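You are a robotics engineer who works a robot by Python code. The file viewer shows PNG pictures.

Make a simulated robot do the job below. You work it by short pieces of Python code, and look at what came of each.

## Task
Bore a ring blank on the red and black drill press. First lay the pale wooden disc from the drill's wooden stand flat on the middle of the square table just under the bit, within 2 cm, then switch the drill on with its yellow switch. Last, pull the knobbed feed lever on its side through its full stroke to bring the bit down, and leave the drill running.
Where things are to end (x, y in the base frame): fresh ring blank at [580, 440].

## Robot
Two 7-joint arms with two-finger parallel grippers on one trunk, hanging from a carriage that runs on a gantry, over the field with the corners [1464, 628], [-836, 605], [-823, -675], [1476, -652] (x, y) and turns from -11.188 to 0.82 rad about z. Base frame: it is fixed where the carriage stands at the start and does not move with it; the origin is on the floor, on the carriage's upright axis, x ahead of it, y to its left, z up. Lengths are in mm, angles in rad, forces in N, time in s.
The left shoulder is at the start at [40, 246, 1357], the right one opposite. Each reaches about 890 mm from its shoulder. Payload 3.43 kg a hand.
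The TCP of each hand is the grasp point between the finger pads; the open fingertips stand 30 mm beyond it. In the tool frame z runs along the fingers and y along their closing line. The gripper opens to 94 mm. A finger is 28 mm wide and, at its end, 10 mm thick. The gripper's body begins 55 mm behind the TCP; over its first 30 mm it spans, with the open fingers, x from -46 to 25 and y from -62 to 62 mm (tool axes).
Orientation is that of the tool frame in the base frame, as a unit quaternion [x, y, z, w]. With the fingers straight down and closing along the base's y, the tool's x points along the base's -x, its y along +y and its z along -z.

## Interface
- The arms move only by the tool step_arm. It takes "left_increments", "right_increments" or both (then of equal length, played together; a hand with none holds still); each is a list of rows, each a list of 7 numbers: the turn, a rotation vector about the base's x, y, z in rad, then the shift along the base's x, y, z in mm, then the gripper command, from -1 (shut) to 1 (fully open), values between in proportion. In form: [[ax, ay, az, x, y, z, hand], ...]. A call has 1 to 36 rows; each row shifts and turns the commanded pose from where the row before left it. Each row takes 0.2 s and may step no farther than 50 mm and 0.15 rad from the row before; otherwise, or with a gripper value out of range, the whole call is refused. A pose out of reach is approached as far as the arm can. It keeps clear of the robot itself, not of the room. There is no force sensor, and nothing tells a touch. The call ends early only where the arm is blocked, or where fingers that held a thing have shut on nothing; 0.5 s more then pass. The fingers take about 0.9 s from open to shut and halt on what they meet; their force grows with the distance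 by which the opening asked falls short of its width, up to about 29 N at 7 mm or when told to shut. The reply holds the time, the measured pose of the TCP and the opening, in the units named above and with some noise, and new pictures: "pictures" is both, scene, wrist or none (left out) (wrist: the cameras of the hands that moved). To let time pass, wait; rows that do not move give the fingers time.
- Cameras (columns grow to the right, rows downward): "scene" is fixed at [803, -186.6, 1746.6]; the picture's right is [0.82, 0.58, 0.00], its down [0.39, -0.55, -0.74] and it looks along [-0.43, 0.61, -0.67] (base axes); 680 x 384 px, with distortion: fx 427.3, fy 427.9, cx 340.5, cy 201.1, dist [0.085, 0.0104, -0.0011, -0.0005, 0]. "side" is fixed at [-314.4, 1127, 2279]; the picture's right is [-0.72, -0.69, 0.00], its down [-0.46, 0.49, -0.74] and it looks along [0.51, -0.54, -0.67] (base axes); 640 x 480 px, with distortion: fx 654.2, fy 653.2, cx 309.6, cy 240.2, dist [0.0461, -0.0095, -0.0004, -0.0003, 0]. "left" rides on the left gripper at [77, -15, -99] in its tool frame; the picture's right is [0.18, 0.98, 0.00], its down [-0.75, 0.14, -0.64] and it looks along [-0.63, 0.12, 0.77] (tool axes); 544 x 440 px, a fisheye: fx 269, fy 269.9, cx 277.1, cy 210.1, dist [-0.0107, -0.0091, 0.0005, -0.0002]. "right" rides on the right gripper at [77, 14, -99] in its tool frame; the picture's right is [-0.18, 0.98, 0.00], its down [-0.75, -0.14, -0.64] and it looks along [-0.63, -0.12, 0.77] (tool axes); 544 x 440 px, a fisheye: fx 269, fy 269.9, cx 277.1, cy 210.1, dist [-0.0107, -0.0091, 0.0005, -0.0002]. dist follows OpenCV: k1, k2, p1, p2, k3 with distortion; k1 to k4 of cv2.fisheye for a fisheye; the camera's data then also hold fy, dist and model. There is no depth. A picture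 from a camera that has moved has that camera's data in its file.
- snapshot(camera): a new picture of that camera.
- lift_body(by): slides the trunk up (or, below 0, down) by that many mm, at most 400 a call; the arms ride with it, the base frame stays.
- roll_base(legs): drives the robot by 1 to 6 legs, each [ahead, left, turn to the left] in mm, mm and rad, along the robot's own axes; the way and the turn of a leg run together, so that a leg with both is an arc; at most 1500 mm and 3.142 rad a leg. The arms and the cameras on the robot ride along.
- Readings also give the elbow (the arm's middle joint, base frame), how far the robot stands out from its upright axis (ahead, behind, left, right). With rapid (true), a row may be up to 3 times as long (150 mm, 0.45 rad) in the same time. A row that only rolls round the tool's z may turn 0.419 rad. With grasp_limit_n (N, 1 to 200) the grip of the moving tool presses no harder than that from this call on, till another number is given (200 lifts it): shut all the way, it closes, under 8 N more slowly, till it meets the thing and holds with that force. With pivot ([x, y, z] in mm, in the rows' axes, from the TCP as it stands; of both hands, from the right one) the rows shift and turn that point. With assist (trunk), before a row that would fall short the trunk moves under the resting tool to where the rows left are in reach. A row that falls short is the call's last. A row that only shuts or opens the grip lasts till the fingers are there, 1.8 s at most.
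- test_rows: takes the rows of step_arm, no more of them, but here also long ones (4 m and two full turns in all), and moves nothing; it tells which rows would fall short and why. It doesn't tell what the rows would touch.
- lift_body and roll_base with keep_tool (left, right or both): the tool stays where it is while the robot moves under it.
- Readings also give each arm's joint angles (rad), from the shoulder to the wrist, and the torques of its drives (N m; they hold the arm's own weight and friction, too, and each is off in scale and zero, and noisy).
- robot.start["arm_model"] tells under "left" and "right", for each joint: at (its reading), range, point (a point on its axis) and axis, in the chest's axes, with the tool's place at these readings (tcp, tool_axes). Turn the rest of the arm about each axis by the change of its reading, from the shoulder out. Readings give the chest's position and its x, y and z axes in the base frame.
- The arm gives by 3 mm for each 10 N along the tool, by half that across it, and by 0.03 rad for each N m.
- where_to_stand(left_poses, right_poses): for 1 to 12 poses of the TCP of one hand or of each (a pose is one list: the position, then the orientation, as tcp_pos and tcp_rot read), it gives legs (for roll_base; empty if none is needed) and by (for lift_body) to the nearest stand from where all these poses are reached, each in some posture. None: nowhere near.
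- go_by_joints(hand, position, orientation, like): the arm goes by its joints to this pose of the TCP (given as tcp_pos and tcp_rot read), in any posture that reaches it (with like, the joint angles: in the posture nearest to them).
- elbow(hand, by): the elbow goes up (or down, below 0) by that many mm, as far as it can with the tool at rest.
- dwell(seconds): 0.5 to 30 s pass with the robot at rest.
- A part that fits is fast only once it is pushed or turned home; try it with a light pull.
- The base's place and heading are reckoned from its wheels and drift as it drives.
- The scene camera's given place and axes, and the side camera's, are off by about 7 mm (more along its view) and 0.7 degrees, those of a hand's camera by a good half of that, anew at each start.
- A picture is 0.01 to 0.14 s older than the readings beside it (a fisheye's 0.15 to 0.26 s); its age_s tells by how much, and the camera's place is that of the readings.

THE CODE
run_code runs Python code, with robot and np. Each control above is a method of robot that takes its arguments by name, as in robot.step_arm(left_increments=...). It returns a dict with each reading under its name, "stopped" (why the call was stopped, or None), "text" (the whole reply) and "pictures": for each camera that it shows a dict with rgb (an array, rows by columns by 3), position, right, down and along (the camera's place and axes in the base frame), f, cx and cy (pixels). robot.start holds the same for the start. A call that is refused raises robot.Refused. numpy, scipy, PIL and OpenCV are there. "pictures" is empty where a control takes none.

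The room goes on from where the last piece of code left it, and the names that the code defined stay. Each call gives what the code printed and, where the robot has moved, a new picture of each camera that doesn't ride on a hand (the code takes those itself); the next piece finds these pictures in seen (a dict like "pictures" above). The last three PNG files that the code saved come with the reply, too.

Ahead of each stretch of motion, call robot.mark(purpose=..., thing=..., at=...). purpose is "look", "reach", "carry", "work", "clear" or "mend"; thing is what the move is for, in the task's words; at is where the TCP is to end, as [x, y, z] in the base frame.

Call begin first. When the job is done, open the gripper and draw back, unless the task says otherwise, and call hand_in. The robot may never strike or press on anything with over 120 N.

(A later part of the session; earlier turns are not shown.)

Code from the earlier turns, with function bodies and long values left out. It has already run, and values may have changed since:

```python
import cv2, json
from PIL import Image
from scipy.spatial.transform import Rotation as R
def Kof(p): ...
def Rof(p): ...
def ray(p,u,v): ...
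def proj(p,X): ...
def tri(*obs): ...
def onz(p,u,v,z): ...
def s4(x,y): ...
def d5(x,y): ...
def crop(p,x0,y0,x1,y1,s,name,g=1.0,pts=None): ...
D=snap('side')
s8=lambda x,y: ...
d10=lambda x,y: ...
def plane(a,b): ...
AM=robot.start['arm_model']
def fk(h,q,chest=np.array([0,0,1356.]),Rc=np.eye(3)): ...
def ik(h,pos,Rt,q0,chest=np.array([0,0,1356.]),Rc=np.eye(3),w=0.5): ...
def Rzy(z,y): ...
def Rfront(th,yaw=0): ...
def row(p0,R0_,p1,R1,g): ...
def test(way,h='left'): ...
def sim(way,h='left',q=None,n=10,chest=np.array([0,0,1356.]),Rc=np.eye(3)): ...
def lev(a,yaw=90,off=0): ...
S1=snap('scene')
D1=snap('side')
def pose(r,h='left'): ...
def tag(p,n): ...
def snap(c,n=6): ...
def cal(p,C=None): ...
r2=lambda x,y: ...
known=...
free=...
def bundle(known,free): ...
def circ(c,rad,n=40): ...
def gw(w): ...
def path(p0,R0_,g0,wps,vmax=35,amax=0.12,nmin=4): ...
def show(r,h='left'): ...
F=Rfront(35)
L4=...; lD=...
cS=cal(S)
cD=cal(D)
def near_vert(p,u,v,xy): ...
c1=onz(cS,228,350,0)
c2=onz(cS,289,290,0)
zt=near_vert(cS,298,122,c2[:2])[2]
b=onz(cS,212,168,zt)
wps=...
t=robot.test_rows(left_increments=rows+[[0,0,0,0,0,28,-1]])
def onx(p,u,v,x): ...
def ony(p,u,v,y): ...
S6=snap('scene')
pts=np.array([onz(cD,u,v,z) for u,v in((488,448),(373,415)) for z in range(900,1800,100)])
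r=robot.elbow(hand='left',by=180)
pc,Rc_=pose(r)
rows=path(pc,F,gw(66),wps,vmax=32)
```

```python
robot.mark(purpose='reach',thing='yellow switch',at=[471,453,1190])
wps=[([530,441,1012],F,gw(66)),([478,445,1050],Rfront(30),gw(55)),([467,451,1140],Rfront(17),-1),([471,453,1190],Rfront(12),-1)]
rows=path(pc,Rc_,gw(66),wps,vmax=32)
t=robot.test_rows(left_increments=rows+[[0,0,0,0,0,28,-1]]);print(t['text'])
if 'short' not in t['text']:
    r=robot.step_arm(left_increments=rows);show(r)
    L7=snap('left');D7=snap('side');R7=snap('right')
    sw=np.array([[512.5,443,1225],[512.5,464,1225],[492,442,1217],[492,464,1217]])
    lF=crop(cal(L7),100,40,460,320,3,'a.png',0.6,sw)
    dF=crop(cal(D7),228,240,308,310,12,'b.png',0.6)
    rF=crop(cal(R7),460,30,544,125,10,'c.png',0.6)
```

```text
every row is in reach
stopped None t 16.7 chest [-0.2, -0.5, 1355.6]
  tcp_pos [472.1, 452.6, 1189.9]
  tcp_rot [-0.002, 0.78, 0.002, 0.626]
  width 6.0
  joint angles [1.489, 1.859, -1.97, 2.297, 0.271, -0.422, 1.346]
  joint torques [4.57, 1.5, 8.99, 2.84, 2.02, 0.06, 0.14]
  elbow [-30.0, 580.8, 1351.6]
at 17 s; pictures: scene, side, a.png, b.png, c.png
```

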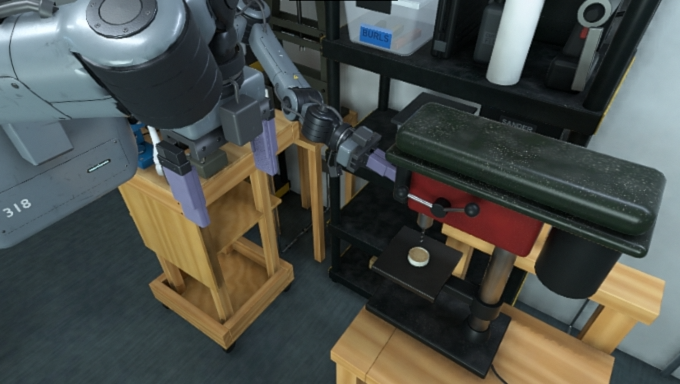

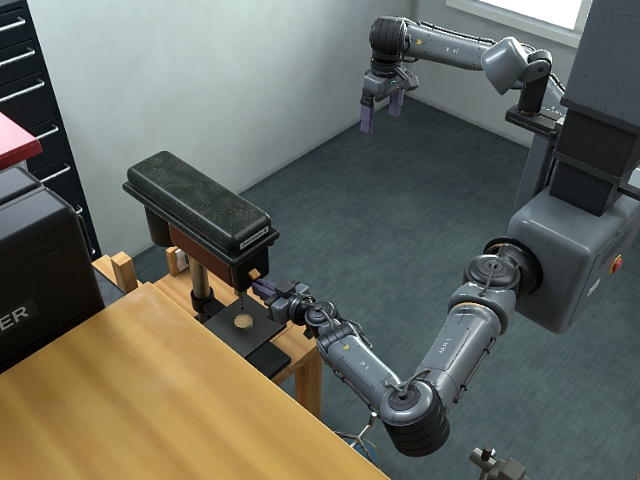

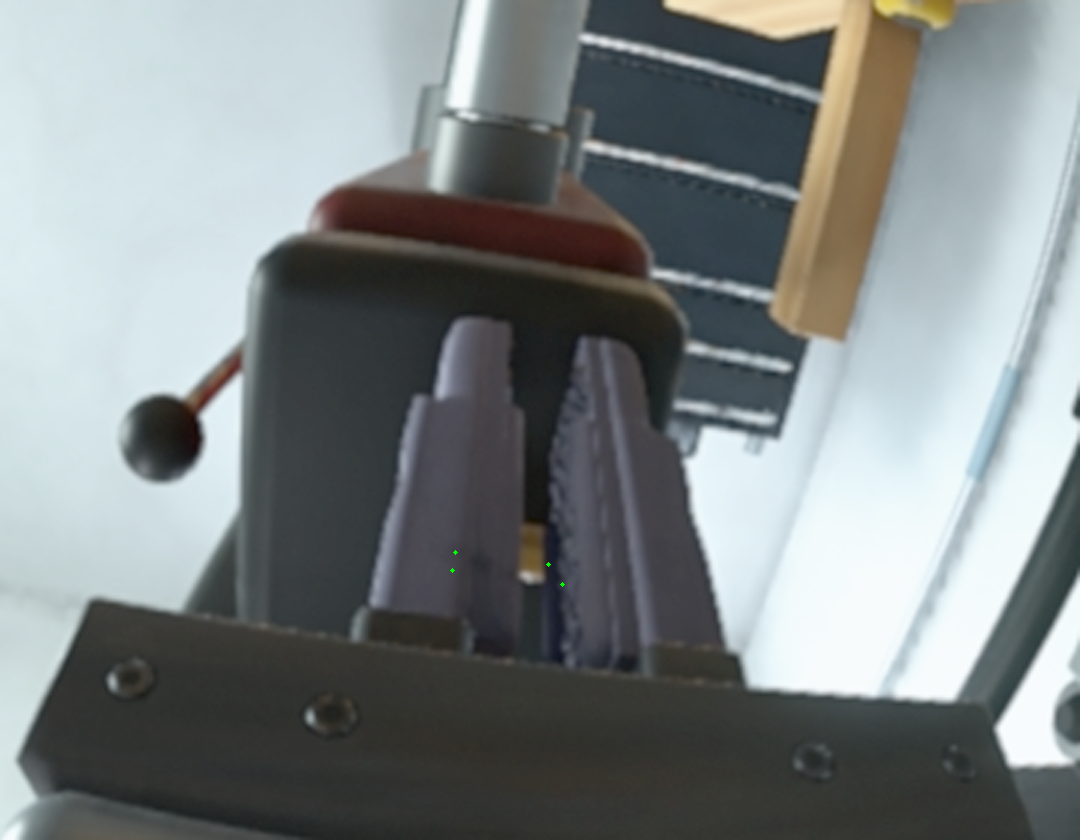

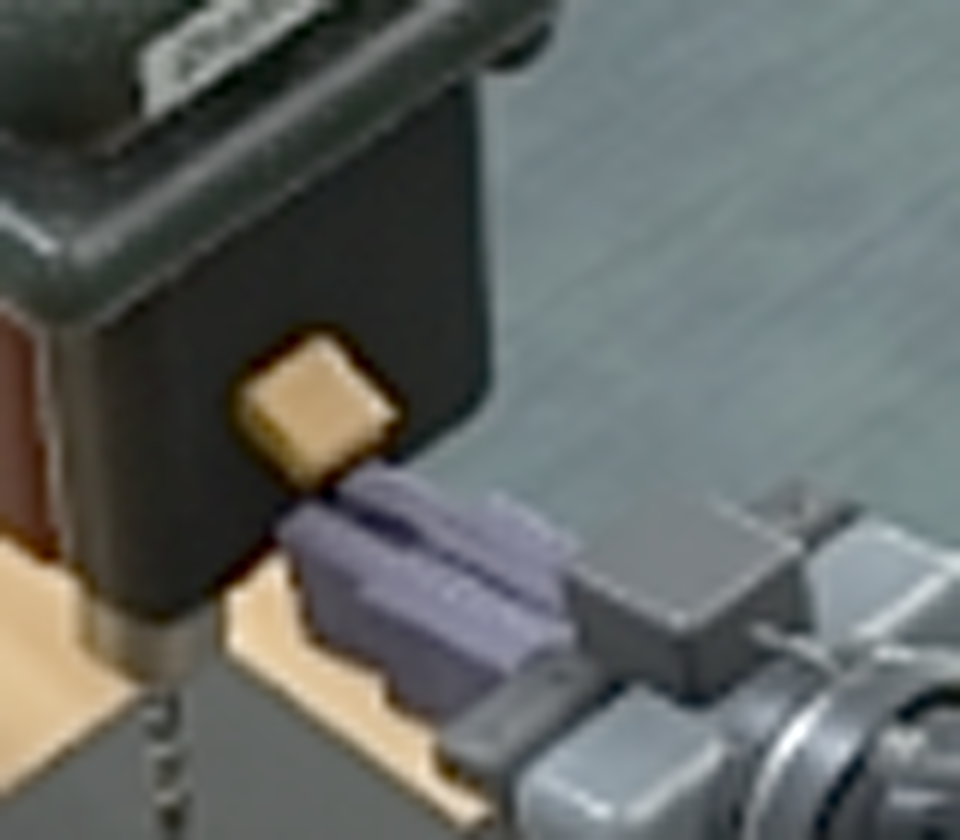

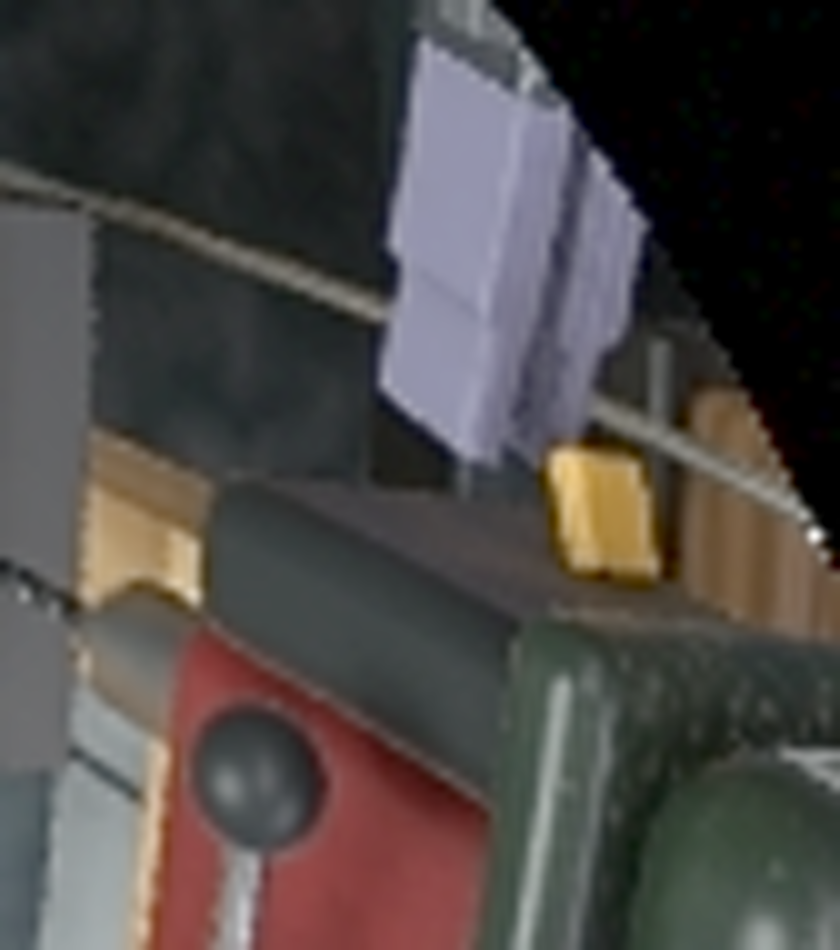

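```python
free['knob'].append((L7,*lF(161,437)[1:]))
Sb=[robot.snapshot(camera='scene')['pictures']['scene'] for _ in range(2)]
robot.mark(purpose='work',thing='yellow switch',at=[471,453,1214])
r=robot.step_arm(left_increments=[[0,0,0,-0.5,0,6,-1],[0,0,0,-0.5,0,7,-1],[0,0,0,0,0,6,-1],[0,0,0,0,0,5,-1]]);show(r)
L8=snap('left');D8=snap('side');R8=snap('right')
crop(cal(L8),100,40,460,320,3,'a.png',0.6,sw)
dG=crop(cal(D8),228,240,308,310,12,'b.png',0.6)
rG=crop(cal(R8),460,30,544,125,10,'c.png',0.6)
```

```text
stopped None t 18.0 chest [-0.2, -0.2, 1358.2]
  tcp_pos [470.7, 451.2, 1213.5]
  tcp_rot [-0.002, 0.779, 0.002, 0.626]
  width 0.0
  joint angles [1.555, 1.899, -1.927, 2.325, 0.152, -0.429, 1.395]
  joint torques [4.02, -0.01, 9.19, 2.3, 2.07, 0.12, 0.13]
  elbow [-40.8, 574.6, 1344.1]
at 20 s; pictures: scene, side, a.png, b.png, c.png
```

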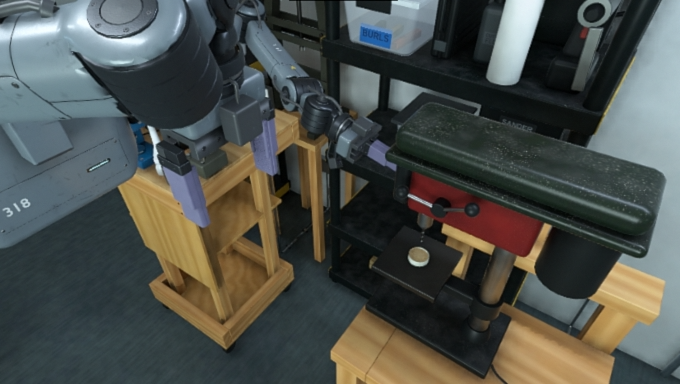

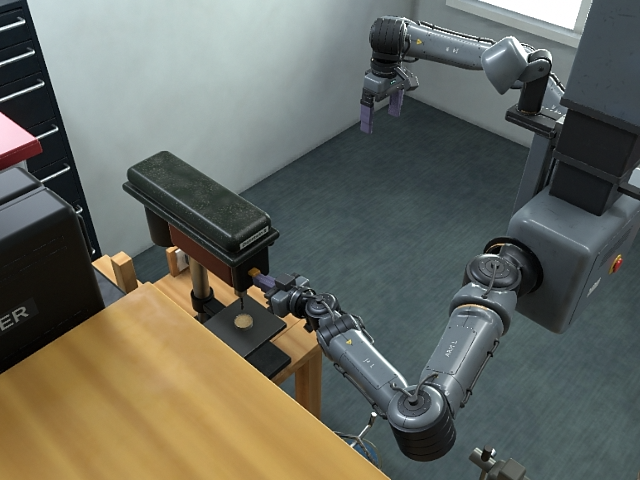

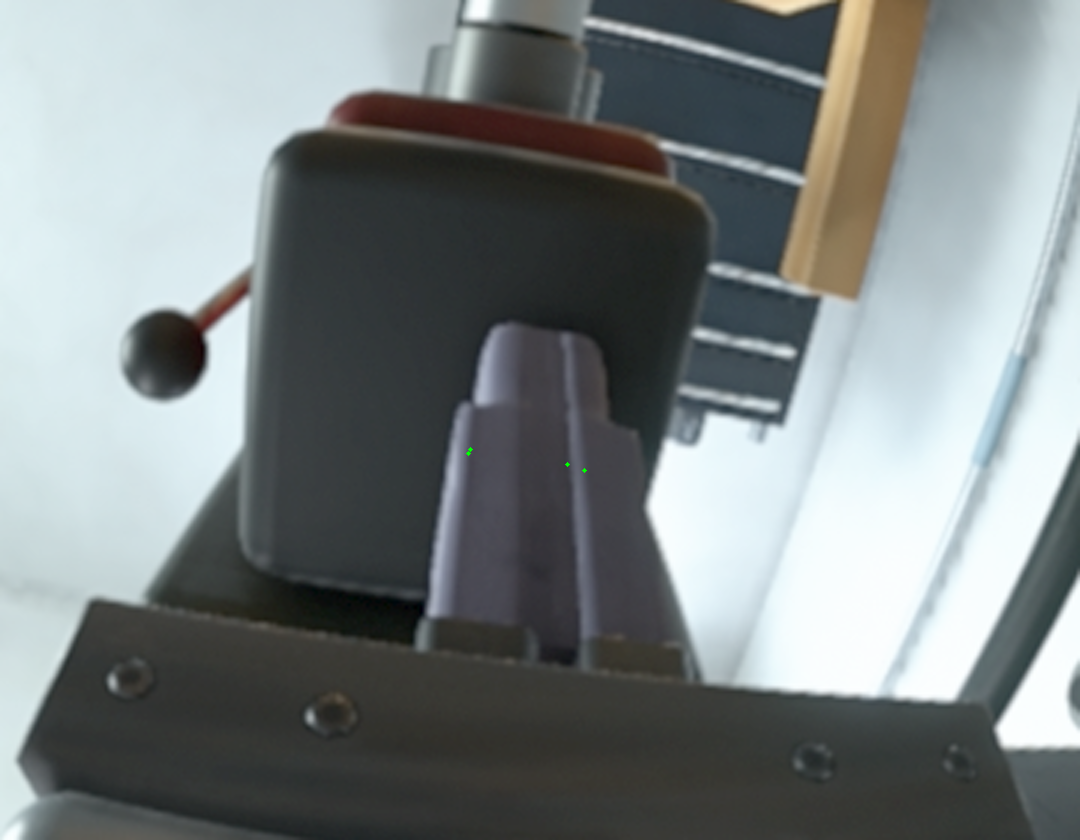

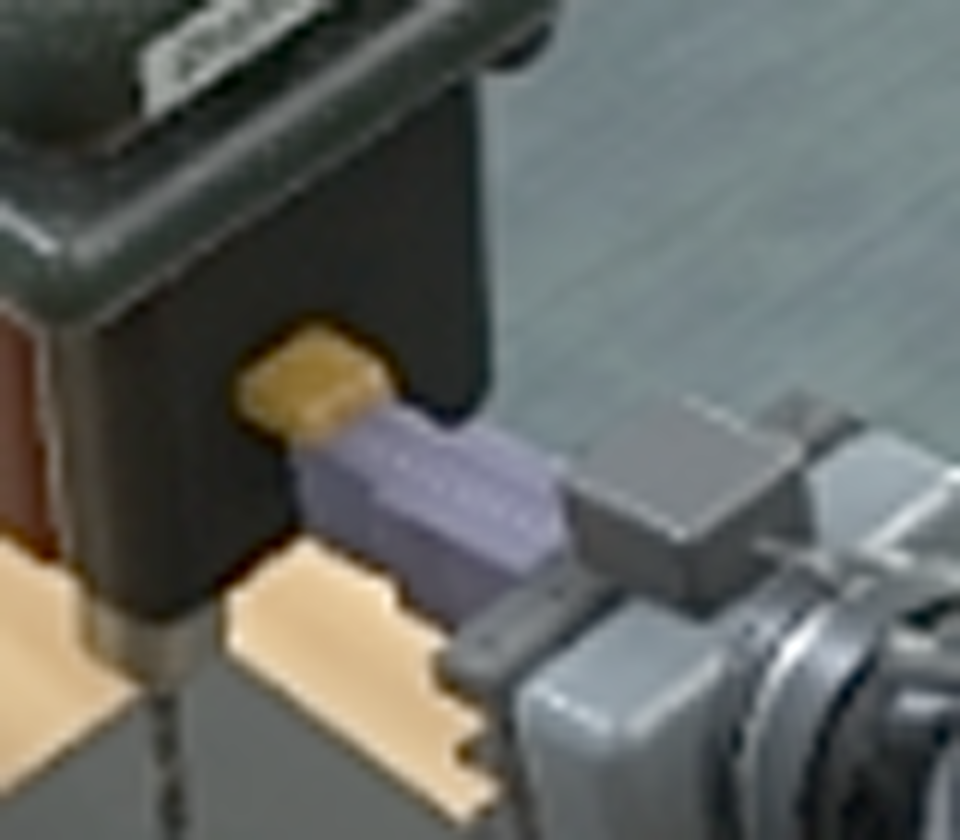

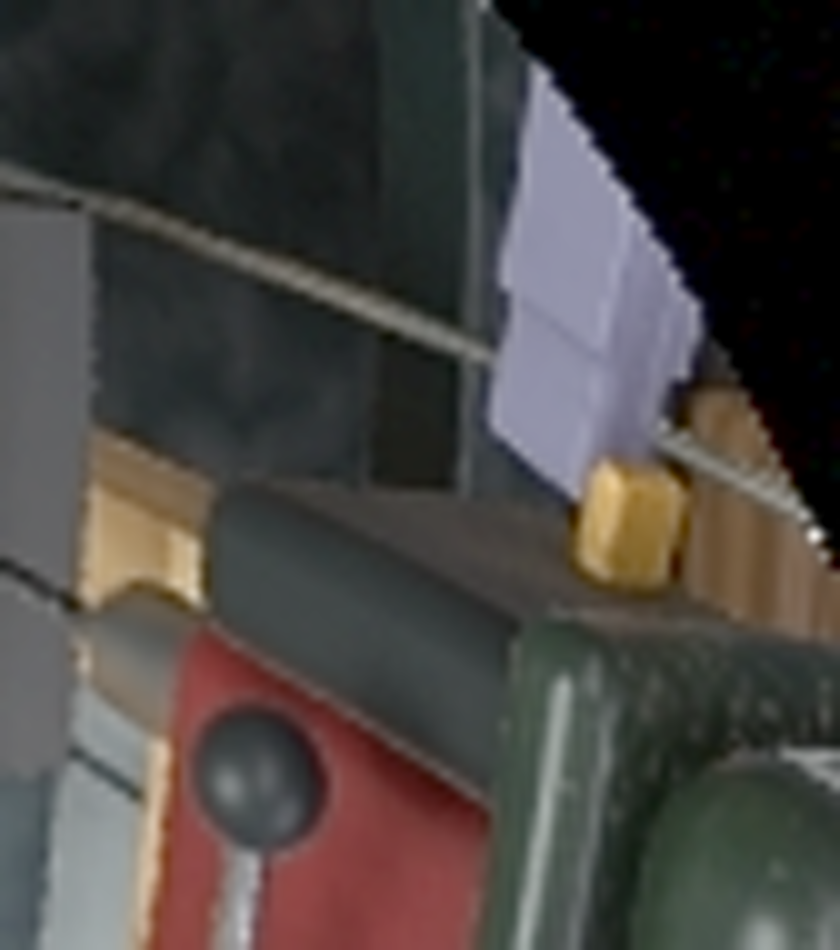

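```python
for n,a,b in [('root -y',(320,328),(615,580)),('tip -y',(385,370),(625,468)),('tip +y',(305,425),(683,480))]:
    print(n,tri(dG(*a),rG(*b)))
free['knob'].append((L8,*lF(164,354)[1:]))
free['bit'].append((L4,*lD(678,584)[1:]))
free['tb-'].append((L4,*lD(453,345)[1:]));free['tb+'].append((L4,*lD(897,415)[1:]))
X=bundle(known,free)
hub=np.array([621.3,X['knob'][1],1210.2]);k=X['knob']-hub;rad=np.hypot(k[0],k[2]);a0=np.degrees(np.arctan2(k[2],-k[0]));print(rad,a0,np.hypot(*(X['knob2']-hub)[[0,2]]))
def lev(a,sgn=1,back=12):
    a_=np.radians(a);u=np.array([-np.cos(a_),0,np.sin(a_)]);z=np.array([0,1.,0]);x=-sgn*u
    return hub+rad*u-back*z,np.c_[x,np.cross(z,x),z]
qR=np.array(r['right_joint angles']);rg=np.array(AM['right']['range'])
rng=np.random.default_rng(0)
for bx,by,hd in [(190,0,.35),(120,0,.22)]:
    ch=np.array([bx,by,1356.]);Rc=R.from_euler('z',hd).as_matrix()
    pp,RRm,_=fk('right',qR,ch,Rc);print('== base',bx,by,hd,pp)
    for sgn in(1,-1):
        print('sgn',sgn,'turn',R.from_matrix(lev(a0,sgn)[1]@RRm.T).magnitude())
        sim([(pp,RRm),lev(a0,sgn,70),lev(a0,sgn)]+[lev(a0-d,sgn) for d in range(30,181,30)],'right',qR,6,ch,Rc)
```

```text
root -y (array([ 512.032,  444.295, 1228.112]), [1.0, 1.0])
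tip -y (array([ 492.487,  444.111, 1228.978]), [0.3, 0.3])
tip +y (array([ 493.167,  463.902, 1227.943]), [0.5, 0.5])
scene [-4.598 -1.414 -6.091] [ 0.71   0.007 -0.133]
side [-0.805  0.973 -4.133] [-0.081 -0.02   0.393]
left [ 0.573 -0.902 -2.56 ] [-0.088  0.08   0.11 ]
right [-0.829 -3.297 -3.415] [ 0.172 -0.067 -0.636]
[13.08  29.759] rms 0.5863173576661778 2.6323618649155947
disc [566.073 269.862 813.317] [1.517 0.996 1.352]
stand [486.799 210.403 799.939] [1.594 1.031 1.269]
crack0 [585.995 212.483 800.211] [2.028 1.25  1.47 ]
basebot [495.292 351.118 802.194] [1.48  1.048 1.411]
basetop [495.38  351.143 821.835] [1.54  1.118 1.284]
bit [ 576.529  440.169 1027.511] [1.541 0.76  0.912]
tf- [500.097 360.68  971.674] [1.488 1.438 1.286]
tf+ [497.795 514.413 972.53 ] [1.87  2.001 1.312]
tb- [654.967 361.346 971.795] [1.546 1.015 0.99 ]
tb+ [653.325 515.049 972.211] [1.776 1.153 1.05 ]
knob [ 552.427  357.852 1226.716] [1.401 1.106 1.109]
knob2 [ 681.201  356.732 1253.735] [1.863 2.423 2.175]
hub [ 621.714  369.129 1208.498] [1.599 2.504 2.409]
switch [ 502.009  453.647 1219.853] [1.681 1.669 1.765]
70.82551279826498 13.484781319589946 74.05017505087628
== base 190 0 0.35 [ 647.116  199.965 1461.971]
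sgn 1 turn 2.730820842875603
[ 552.427  287.852 1226.716] [ 1.724 -0.381 -2.546  0.055  1.446  1.44  -2.982] 337.89 [ 552.691   21.956 1377.345]
[ 552.427  345.852 1226.716] [ 1.715 -0.381 -2.546  0.055  1.446  1.361 -2.982] 330.94 [ 552.846   22.012 1374.81 ]
[ 553.396  345.852 1190.066] [ 1.81  -0.381 -2.546  0.184  1.446  1.578 -2.982] 411.86 [ 549.889   20.933 1403.808]
[ 572.561  345.852 1158.812] [ 1.968 -0.381 -2.329  0.536  1.446  1.987 -2.982] 478.85 [ 534.382   20.353 1454.49 ]
[ 604.784  345.852 1141.327] [ 2.044 -0.381 -2.435  0.63   1.446  1.987 -2.982] 545.1 [ 529.046   16.039 1474.652]
[ 641.434  345.852 1142.296] [ 2.12  -0.381 -2.526  0.715  1.446  1.987 -2.982] 607.43 [ 521.979   11.249 1494.963]
[ 672.688  345.852 1161.461] [ 1.61   0.172 -2.325  1.443  0.729 -0.083 -2.257] 0.0 [ 641.941 -134.938 1347.798]
[ 690.173  345.852 1193.684] [ 1.735  0.127 -2.436  1.426  0.791 -0.117 -2.634] 0.0 [ 637.296 -123.129 1387.931]
sgn -1 turn 1.6521168018452699
[ 552.427  287.852 1226.716] [ 1.948  0.149 -2.522  2.006  0.935 -0.458 -2.879] 0.0 [ 626.84  -136.914 1456.628]
[ 552.427  345.852 1226.716] [ 1.914  0.035 -2.441  1.839  0.827 -0.483 -2.752] 0.0 [ 616.858  -97.516 1447.684]
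[ 553.396  345.852 1190.066] [ 2.022 -0.112 -2.546  1.809  0.764 -0.573 -2.982] 32.62 [ 586.618  -58.472 1478.6  ]
[ 572.561  345.852 1158.812] [ 2.214 -0.35  -2.546  1.859  0.373 -0.897 -2.982] 79.79 [ 515.685   -1.893 1522.6  ]
[ 604.784  345.852 1141.327] [ 2.24  -0.381 -2.49   1.895 -0.065 -1.056 -2.982] 120.83 [ 503.615    5.443 1527.199]
[ 641.434  345.852 1142.296] [ 1.78  -0.381 -2.546  1.723 -1.446 -1.987 -2.365] 129.81 [ 551.089   21.371 1394.776]
[ 672.688  345.852 1161.461] [ 1.803 -0.381 -2.546  1.678 -1.446 -1.984 -2.846] 138.14 [ 550.212   21.051 1401.555]
[ 690.173  345.852 1193.684] [ 1.895 -0.381 -2.546  1.672 -1.446 -1.987 -2.982] 155.19 [ 545.028   19.159 1429.604]
== base 120 0 0.22 [ 599.181  139.02  1461.971]
sgn 1 turn 2.8210452939497674
[ 552.427  287.852 1226.716] [ 1.71  -0.381 -2.546  0.055  1.446  1.347 -2.982] 326.22 [ 482.732  -25.19  1373.146]
[ 552.427  345.852 1226.716] [ 1.698 -0.381 -2.546  0.055  1.446  1.267 -2.982] 328.31 [ 482.915  -25.149 1369.354]
[ 553.396  345.852 1190.066] [ 1.721 -0.381 -2.546  0.055  1.446  1.441 -2.982] 417.88 [ 482.526  -25.236 1376.594]
[ 572.561  345.852 1158.812] [ 1.841 -0.381 -2.546  0.234  1.446  1.703 -2.982] 501.86 [ 477.946  -26.26  1413.41 ]
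[ 604.784  345.852 1141.327] [ 1.987 -0.381 -2.401  0.526  1.446  1.987 -2.982] 570.76 [ 463.66   -26.082 1458.939]
[ 641.434  345.852 1142.296] [ 2.058 -0.381 -2.512  0.584  1.446  1.987 -2.982] 638.44 [ 458.264  -29.849 1477.688]
[ 672.688  345.852 1161.461] [ 1.473 -0.007 -2.203  1.     0.655  0.232 -2.138] 0.0 [ 533.871 -131.486 1304.64 ]
[ 690.173  345.852 1193.684] [ 1.57  -0.054 -2.34   0.941  0.75   0.19  -2.477] 0.0 [ 532.845 -118.299 1334.042]
sgn -1 turn 1.6196887882191686
[ 552.427  287.852 1226.716] [ 1.192 -0.33  -2.546  0.055  1.446  0.497 -1.861] 115.42 [ 461.368  -46.503 1215.591]
[ 552.427  345.852 1226.716] [ 1.229 -0.381 -2.546  0.123  1.298  0.445 -1.96 ] 98.87 [ 456.362  -31.087 1228.58 ]
[ 553.396  345.852 1190.066] [ 1.145 -0.381 -2.546  0.104  1.282  0.432 -2.561] 90.72 [ 444.932  -33.642 1205.362]
[ 572.561  345.852 1158.812] [ 1.114 -0.381 -2.546  0.055  1.242  0.48  -2.982] 77.5 [ 440.129  -34.717 1196.868]
[ 604.784  345.852 1141.327] [ 1.215 -0.325 -2.546  0.055  1.296  0.665 -2.982] 127.49 [ 465.157  -47.038 1221.785]
[ 641.434  345.852 1142.296] [ 1.338 -0.28  -2.546  0.055  1.421  0.865 -2.982] 202.09 [ 487.308  -56.817 1256.73 ]
[ 672.688  345.852 1161.461] [ 1.498 -0.295 -2.546  0.055  1.446  1.102 -2.982] 274.13 [ 496.247  -49.859 1307.146]
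[ 690.173  345.852 1193.684] [ 1.681 -0.373 -2.546  0.055  1.446  1.401 -2.982] 340.22 [ 484.748  -27.297 1364.196]
at 20 s; pictures: none, as the robot has not moved
```

```python
r=robot.step_arm(left_increments=[[0,0,0,0,0.5,2,-1],[0,0,0,0,0.5,1.5,-1]]);show(r)
D9=snap('side');R9=snap('right')
def strip(ps,box,s,name,g=.6):
    x0,y0,x1,y1=box
    Image.fromarray(np.hstack([cv2.resize((255*(p['rgb'][y0:y1,x0:x1]/255.)**g).astype(np.uint8),None,fx=s,fy=s,interpolation=cv2.INTER_CUBIC) for p in ps])).save(name)
strip([D7,D8,D9],(240,258,272,290),14,'a.png');strip([R7,R8,R9],(505,62,537,94),14,'b.png')
```

```text
stopped None t 22.4 chest [-0.4, -0.2, 1358.2]
  tcp_pos [469.8, 452.8, 1215.4]
  tcp_rot [-0.001, 0.78, 0.002, 0.626]
  width 0.0
  joint angles [1.557, 1.904, -1.915, 2.325, 0.134, -0.428, 1.403]
  joint torques [3.26, -0.22, 8.97, 2.12, 2.28, 0.2, 0.07]
  elbow [-42.2, 575.2, 1346.5]
at 24 s; pictures: scene, side, a.png, b.png
```

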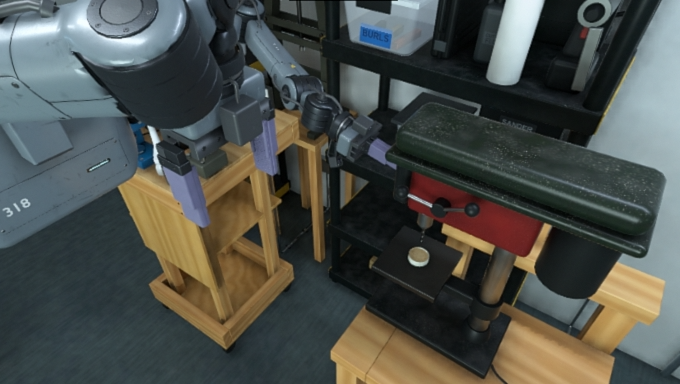

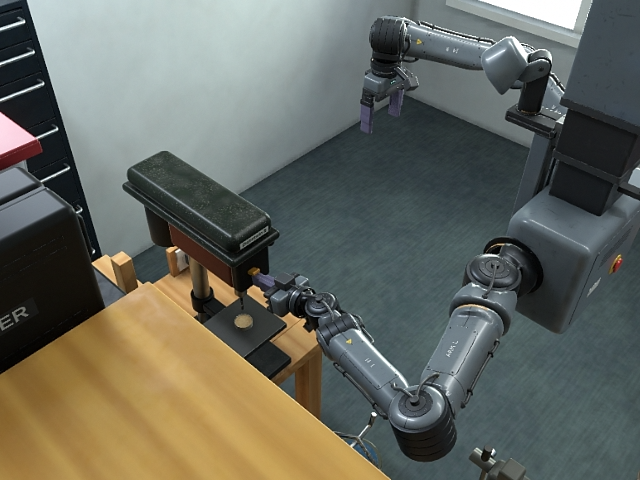

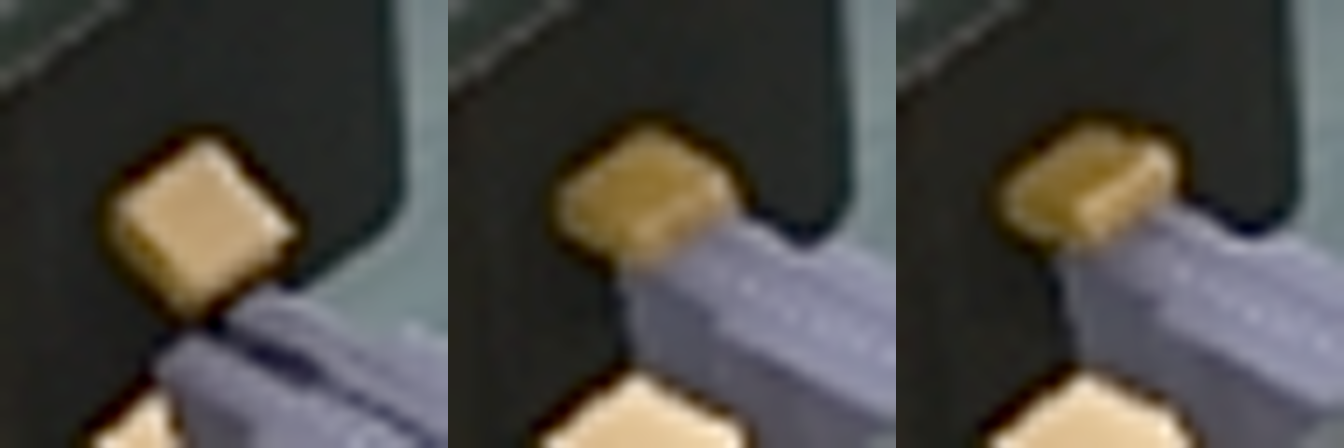

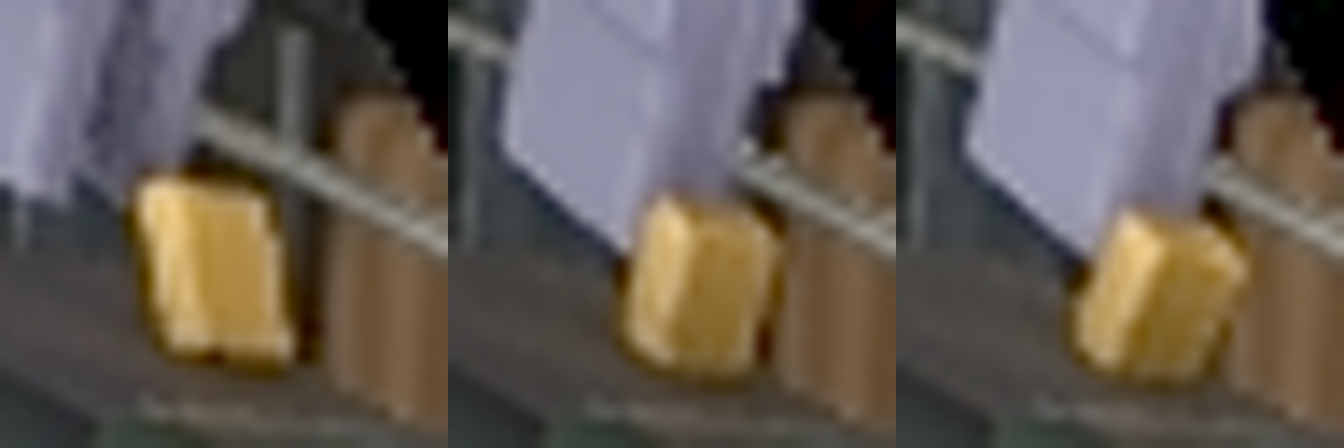

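```python
def sweep(q,sgn,ch,Rc,dmax=200):
    qs=[q];
    for P_ in [lev(a0,sgn,b) for b in(60,35,12)]+[lev(a0-d,sgn) for d in range(10,dmax+1,10)]:
        q,e=ik('right',*P_,q,ch,Rc)
        if e>1 or np.abs(q-qs[-1]).max()>.5: break
        qs.append(q)
    qs=np.array(qs);return (len(qs)-4)*10,np.minimum(qs-rg[:,0],rg[:,1]-qs)[:18].min()
for bx,by,hd in [(190,0,.35),(130,0,.25)]:
    ch=np.array([bx,by,1356.]);Rc=R.from_euler('z',hd).as_matrix();out=[]
    for sgn in(1,-1):
        for i in range(25):
            q,e=ik('right',*lev(a0,sgn,85),rng.uniform(rg[:,0],rg[:,1])*.8,ch,Rc)
            if e<.5:
                d,m=sweep(q,sgn,ch,Rc)
                tr=np.array([fk('right',qR+(q-qR)*t,ch,Rc)[0] for t in np.linspace(0,1,15)])
                out.append((sgn,d,round(m,2),round(np.linalg.norm(q-qR),2),round(np.linalg.norm(np.diff(tr,axis=0),axis=1).sum()),q,fk('right',q,ch,Rc)[2][3].round()))
    print('==',bx,by,hd)
    for o in sorted(out,key=lambda o:o[3]):
        if o[1]>=120: print(*o)
```

```text
== 190 0 0.35
1 200 0.02 3.14 332 [ 1.673  0.44  -2.172  2.073  0.6   -0.33   0.052] [ 652. -222. 1371.]
1 200 0.02 3.21 334 [ 1.506  0.519 -1.969  2.081  0.435 -0.297 -0.032] [ 649. -247. 1324.]
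1 200 0.33 3.4 350 [ 1.215  0.575 -1.628  2.089  0.182 -0.266 -0.163] [ 631. -269. 1249.]
1 200 0.35 3.42 352 [ 1.188  0.576 -1.597  2.089  0.16  -0.265 -0.175] [ 628. -271. 1243.]
1 200 0.42 3.7 388 [ 0.883  0.536 -1.241  2.09  -0.103 -0.262 -0.311] [ 591. -273. 1169.]
1 200 0.43 3.83 410 [ 0.761  0.491 -1.096  2.088 -0.218 -0.269 -0.371] [ 570. -267. 1140.]
1 200 0.43 3.89 422 [ 0.705  0.464 -1.029  2.087 -0.274 -0.274 -0.4  ] [ 559. -263. 1127.]
1 200 0.35 4.06 460 [ 0.57   0.376 -0.861  2.082 -0.425 -0.295 -0.478] [ 527. -248. 1094.]
1 200 0.32 4.11 472 [ 0.534  0.347 -0.816  2.08  -0.468 -0.302 -0.5  ] [ 518. -242. 1086.]
1 200 0.27 4.19 493 [ 0.481  0.298 -0.747  2.077 -0.537 -0.316 -0.535] [ 502. -232. 1074.]
1 200 0.18 4.34 539 [ 0.39   0.192 -0.622  2.069 -0.672 -0.348 -0.604] [ 470. -210. 1055.]
1 200 0.12 4.44 573 [ 0.339  0.119 -0.547  2.063 -0.757 -0.373 -0.646] [ 450. -193. 1046.]
1 200 0.11 4.46 579 [ 0.33   0.105 -0.534  2.062 -0.773 -0.378 -0.654] [ 446. -190. 1044.]
1 200 0.02 4.65 654 [ 0.248 -0.048 -0.399  2.048 -0.94  -0.436 -0.735] [ 406. -153. 1036.]
1 200 0.02 5.05 835 [ 0.142 -0.381 -0.145  2.012 -1.27  -0.586 -0.88 ] [ 338.  -69. 1051.]
-1 200 0.02 5.23 353 [ 1.177  0.576 -1.584  2.089  0.15  -0.264  2.962] [ 627. -271. 1240.]
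-1 200 0.13 5.3 376 [ 0.966  0.556 -1.338  2.09  -0.029 -0.26   2.869] [ 603. -274. 1189.]
-1 200 0.15 5.31 381 [ 0.928  0.548 -1.294  2.09  -0.063 -0.261  2.852] [ 598. -274. 1180.]
-1 200 0.31 5.46 444 [ 0.621  0.413 -0.925  2.084 -0.366 -0.286  2.694] [ 540. -255. 1106.]
-1 200 0.34 5.49 459 [ 0.572  0.378 -0.864  2.082 -0.422 -0.294  2.665] [ 528. -248. 1095.]
-1 200 0.43 5.6 516 [ 0.433  0.245 -0.682  2.073 -0.606 -0.332  2.571] [ 486. -221. 1063.]
-1 200 0.37 5.69 575 [ 0.335  0.113 -0.542  2.062 -0.764 -0.375  2.492] [ 448. -192. 1045.]
-1 200 0.25 5.79 639 [ 0.262 -0.019 -0.423  2.051 -0.909 -0.424  2.422] [ 414. -160. 1036.]
-1 200 0.18 5.85 683 [ 0.224 -0.104 -0.354  2.043 -0.997 -0.459  2.38 ] [ 393. -139. 1035.]
-1 200 0.17 5.86 689 [ 0.219 -0.117 -0.344  2.041 -1.01  -0.464  2.374] [ 390. -136. 1035.]
== 130 0 0.25
1 200 0.02 2.96 336 [ 1.853  0.214 -2.398  1.827  0.78  -0.211  0.333] [ 561. -197. 1428.]
1 200 0.02 3.03 335 [ 1.524  0.428 -1.94   1.859  0.376 -0.09   0.086] [ 567. -260. 1330.]
1 200 0.14 3.11 342 [ 1.395  0.462 -1.774  1.865  0.243 -0.07   0.004] [ 562. -271. 1295.]
1 200 0.35 3.26 358 [ 1.203  0.476 -1.53   1.868  0.05  -0.056 -0.115] [ 547. -279. 1244.]
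1 200 0.42 3.32 365 [ 1.143  0.472 -1.454  1.869 -0.01  -0.055 -0.152] [ 541. -280. 1228.]
1 200 0.49 3.38 374 [ 1.081  0.463 -1.375  1.868 -0.074 -0.057 -0.191] [ 534. -279. 1212.]
1 200 0.52 3.47 386 [ 1.004  0.446 -1.276  1.867 -0.153 -0.061 -0.24 ] [ 524. -276. 1193.]
1 200 0.53 3.49 390 [ 0.981  0.439 -1.247  1.866 -0.177 -0.063 -0.254] [ 521. -275. 1187.]
1 200 0.54 3.59 406 [ 0.9    0.41  -1.141  1.864 -0.266 -0.073 -0.309] [ 509. -270. 1166.]
1 200 0.56 3.74 434 [ 0.79   0.354 -0.994  1.858 -0.395 -0.093 -0.388] [ 489. -258. 1138.]
1 200 0.48 3.87 463 [ 0.703  0.293 -0.872  1.851 -0.506 -0.119 -0.456] [ 471. -244. 1116.]
1 200 0.42 3.96 484 [ 0.649  0.246 -0.794  1.845 -0.581 -0.139 -0.502] [ 457. -233. 1103.]
1 200 0.38 4.01 497 [ 0.621  0.218 -0.751  1.842 -0.623 -0.152 -0.528] [ 450. -226. 1096.]
1 200 0.22 4.23 561 [ 0.512  0.081 -0.573  1.824 -0.804 -0.221 -0.638] [ 415. -192. 1073.]
1 200 0.18 4.29 578 [ 0.489  0.045 -0.533  1.819 -0.846 -0.24  -0.664] [ 407. -183. 1069.]
1 200 0.02 4.63 696 [ 0.379 -0.194 -0.29   1.784 -1.104 -0.382 -0.816] [ 357. -120. 1060.]
-1 200 0.16 5.25 403 [ 0.917  0.417 -1.163  1.865 -0.248 -0.07   2.844] [ 512. -271. 1170.]
-1 200 0.18 5.26 410 [ 0.883  0.403 -1.118  1.863 -0.286 -0.075  2.821] [ 506. -268. 1162.]
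-1 200 0.31 5.36 462 [ 0.706  0.295 -0.876  1.851 -0.503 -0.118  2.687] [ 471. -245. 1117.]
-1 200 0.38 5.49 535 [ 0.551  0.136 -0.64   1.832 -0.735 -0.192  2.546] [ 429. -206. 1081.]
-1 200 0.36 5.51 544 [ 0.536  0.116 -0.615  1.829 -0.76  -0.203  2.53 ] [ 424. -201. 1078.]
-1 200 0.35 5.52 550 [ 0.527  0.104 -0.6    1.827 -0.776 -0.209  2.521] [ 421. -198. 1076.]
-1 200 0.16 5.7 662 [ 0.403 -0.128 -0.353  1.794 -1.037 -0.341  2.365] [ 370. -137. 1060.]
-1 200 0.02 5.91 797 [ 0.332 -0.381 -0.115  1.754 -1.284 -0.511  2.227] [ 325.  -71. 1070.]
-1 200 0.02 5.91 797 [ 0.332 -0.381 -0.115  1.754 -1.284 -0.511  2.227] [ 325.  -71. 1070.]
at 24 s; pictures: none, as the robot has not moved
```

```python
pc,Rc_=pose(r)
wps=[([455,452,1197],Rfront(18),-1),([415,448,1135],Rfront(55),-1)]
sim([(pc,Rc_)]+[w[:2] for w in wps],q=np.array(r['left_joint angles']))
rows=path(pc,Rc_,-1,wps,vmax=32)
t=robot.test_rows(left_increments=rows);print(t['text'])
if 'short' not in t['text']:
    robot.mark(purpose='clear',thing='yellow switch',at=[415,448,1135])
    r=robot.step_arm(left_increments=rows);show(r)
    if r['stopped'] is None and r['left_elbow'][0]>-45:
        robot.mark(purpose='reach',thing='knobbed feed lever',at=[552,346,1227])
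        r=robot.roll_base(legs=[[130,-15,0.25]]);print(r['text'])
        L10=snap('left');R10=snap('right')
        lH=crop(cal(L10),0,0,544,440,2,'a.png',0.6,np.array(list(X.values())))
        rH=crop(cal(R10),0,0,544,440,2,'b.png',0.6,np.array(list(X.values())))
```

```text
[ 455  452 1197] [ 1.54   1.939 -1.877  2.352  0.004 -0.429  1.461] 0.0 [ -54.213  573.036 1349.436]
[ 415  448 1135] [ 1.538  1.747 -1.537  2.281 -1.027 -0.291  2.025] 0.0 [  11.614  585.214 1357.984]
every row is in reach
stopped None t 27.9 chest [-0.4, -0.2, 1358.2]
  tcp_pos [417.1, 449.4, 1137.4]
  tcp_rot [0.001, 0.953, -0.002, 0.302]
  width 0.0
  joint angles [1.48, 1.752, -1.489, 2.278, -1.005, -0.284, 2.016]
  joint torques [6.42, 1.0, 9.39, -0.23, 1.05, -0.28, 0.14]
  elbow [8.0, 586.2, 1362.7]
clock: 29.4
left_tcp_pos: [422.2, 539.1, 1135.7]
left_tcp_rot: [-0.117, 0.946, 0.036, 0.3]
left_width: 0.0
left_joint angles: [1.478, 1.752, -1.491, 2.278, -1.004, -0.286, 2.016]
left_joint torques: [6.09, 1.33, 9.23, 0.33, 1.12, -0.41, 0.12]
left_elbow: [-5.6, 570.2, 1363.4]
right_tcp_pos: [604.6, 153.9, 1465.1]
right_tcp_rot: [-0.125, 0.992, 0.0, 0.0]
right_width: 94.0
right_joint angles: [2.349, -0.126, -2.396, 0.808, 1.431, 2.005, -1.086]
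right_joint torques: [20.94, 5.51, 4.93, -5.56, 0.27, -0.29, 0.01]
right_elbow: [456.9, -101.7, 1576.0]
trunk travel left (down, up): [-591.0, 190.0]
robot x, y, heading: [129.8, 0.2, 0.248]
stands out: [588.0, 94.0, 654.0, 310.0]
chest position: [130.4, 2.1, 1357.0]
chest axes: [[0.969, 0.247, 0.0001], [-0.247, 0.969, -0.0001], [-0.0001, 0.0001, 1.0]]
at 31 s; pictures: scene, side, a.png, b.png
```

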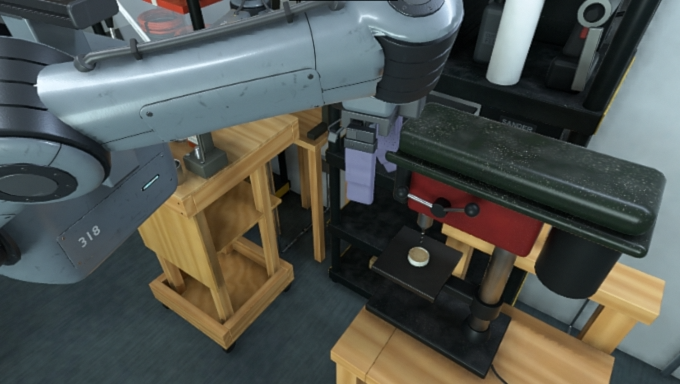

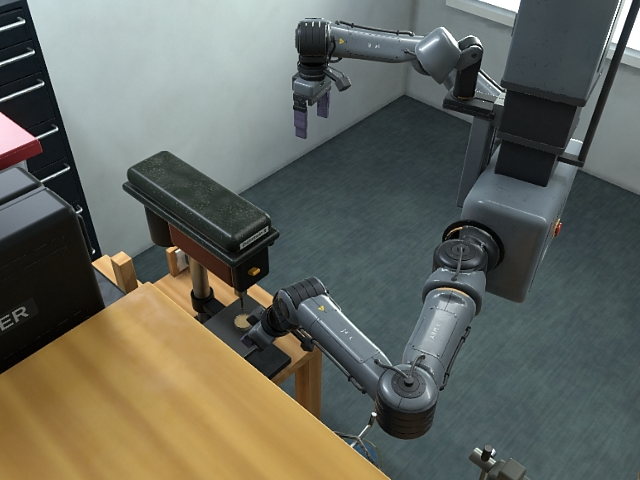

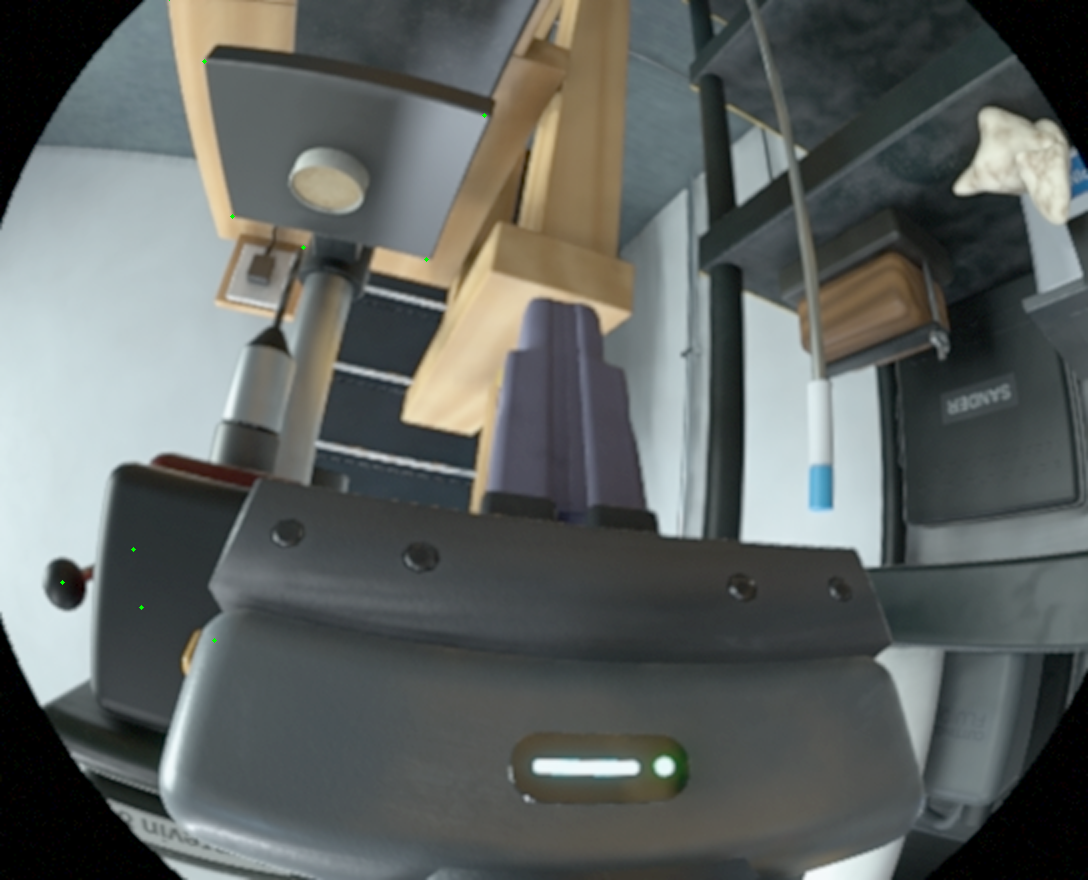

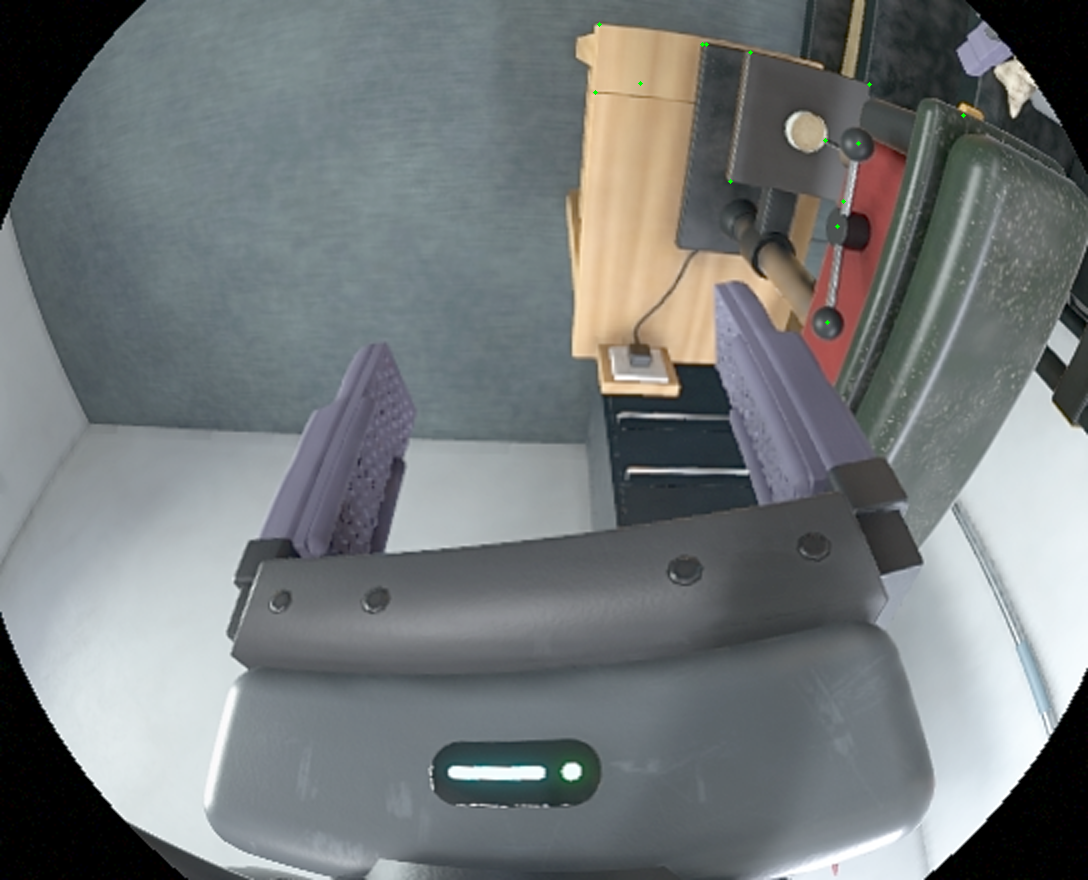

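```python
ch=np.array(r['chest position']);Rch=np.array(r['chest axes']).T;qR=np.array(r['right_joint angles'])
pp,Rp=lev(a0,1,85)
qp,e=ik('right',pp,Rp,np.array([1.081,0.463,-1.375,1.868,-0.074,-0.057,-0.191]),ch,Rch);print(qp,e)
ext=np.array([[0,62,30],[0,-62,30],[95,14,-99],[-46,0,-55]]);ym=0
for t in np.linspace(0,1,9):
    p,Rm,pts=fk('right',qR+(qp-qR)*t,ch,Rch);y=(p+ext@Rm.T)[:,1].max();ym=max(ym,y);print(p,round(y))
if ym<325:
    r=robot.go_by_joints(hand='right',position=list(pp),orientation=list(R.from_matrix(Rp).as_quat()),like=list(qp));show(r,'right')
    R11=snap('right')
    rI=crop(cal(R11),0,0,544,440,2,'a.png',0.6,np.array(list(X.values())))
    rJ=crop(R10,390,55,460,180,8,'b.png',0.6)
```

```text
[ 1.078  0.469 -1.376  1.873 -0.072 -0.055 -0.192] 1.09129561811024e-05
[ 605.241  155.243 1463.018] 215
[ 556.016  192.306 1409.162] 258
[ 518.264  227.817 1389.093] 296
[ 502.204  259.534 1383.748] 326
[ 505.67   284.943 1376.192] 348
[ 519.969  301.328 1356.736] 358
[ 535.928  306.078 1323.174] 354
[ 547.481  297.051 1278.231] 336
[ 552.427  272.852 1226.716] 303
at 31 s; pictures: none, as the robot has not moved
```

```python
pr,Rr=pose(r,'right')
ts=[.25,.5,.75,1.]
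wpr=[(pr+(pp-pr)*t,fk('right',qR+(qp-qR)*t,ch,Rch)[1],gw(94-40*t)) for t in ts]
wpr[-1]=(pp,Rp,gw(54))
wy=[(pr,Rr)]+[w[:2] for w in wpr]+[lev(a0-d,1) for d in range(0,181,30)]
print(test(wy,'right'))
sim(wy,'right',qR,6,ch,Rch)
print(sum(R.from_matrix(b[1]@a[1].T).magnitude() for a,b in zip(wy[:4],wy[1:5])))
pp2,_=lev(a0,1,135)
qp2,e=ik('right',pp2,Rp,qp,ch,Rch);print(qp2,e)
for t in np.linspace(0,1,9):
    p,Rm,pts=fk('right',qR+(qp2-qR)*t,ch,Rch);y=(p+ext@Rm.T)[:,1].max();print(p,round(y))
```

```text
every row is in reach
[ 591.557  183.638 1405.504] [ 1.927  0.118 -1.949  0.931  0.773  1.771 -1.061] 0.0 [ 545.258 -157.632 1464.716]
[ 578.514  213.376 1345.908] [ 1.587  0.328 -1.778  1.282  0.576  1.221 -0.718] 0.0 [ 570.176 -222.64  1355.911]
[ 565.47   243.114 1286.312] [ 1.402  0.467 -1.751  1.645  0.433  0.568 -0.39 ] 0.0 [ 562.175 -270.939 1298.469]
[ 552.427  272.852 1226.716] [ 1.359  0.473 -1.732  1.87   0.209 -0.065 -0.021] 0.0 [ 559.33  -273.469 1285.75 ]
[ 552.427  345.852 1226.716] [ 1.352  0.261 -1.707  1.665  0.191 -0.076  0.006] 0.0 [ 560.426 -201.575 1280.027]
[ 553.396  345.852 1190.066] [ 1.389  0.224 -1.873  1.61   0.347 -0.059 -0.479] 0.0 [ 560.833 -189.676 1286.866]
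[ 572.561  345.852 1158.812] [ 1.426  0.168 -2.027  1.495  0.491 -0.013 -0.92 ] 0.0 [ 559.96  -172.273 1294.49 ]
[ 604.784  345.852 1141.327] [ 1.466  0.101 -2.168  1.344  0.617  0.038 -1.309] 0.0 [ 557.6   -151.8   1303.926]
[ 641.434  345.852 1142.296] [ 1.511  0.033 -2.299  1.186  0.724  0.071 -1.663] 0.0 [ 554.032 -131.351 1316.194]
[ 672.688  345.852 1161.461] [ 1.573 -0.029 -2.426  1.062  0.814  0.068 -2.003] 0.0 [ 550.145 -113.783 1334.299]
[ 690.173  345.852 1193.684] [ 1.663 -0.075 -2.546  1.015  0.882  0.02  -2.365] 0.0 [ 546.337 -101.536 1362.275]
3.6144930843640246
[ 1.058  0.617 -1.364  1.991 -0.069 -0.023 -0.183] 0.0002010344504761218
[ 605.241  155.243 1463.018] 215
[ 558.911  185.831 1408.403] 252
[ 523.697  215.073 1388.213] 283
[ 509.815  240.283 1382.837] 307
[ 514.588  258.881 1375.173] 322
[ 528.889  268.409 1355.686] 325
[ 543.379  266.663 1322.309] 315
[ 551.967  251.871 1277.731] 291
[ 552.427  222.852 1226.716] 253
at 33 s; pictures: scene, side
```

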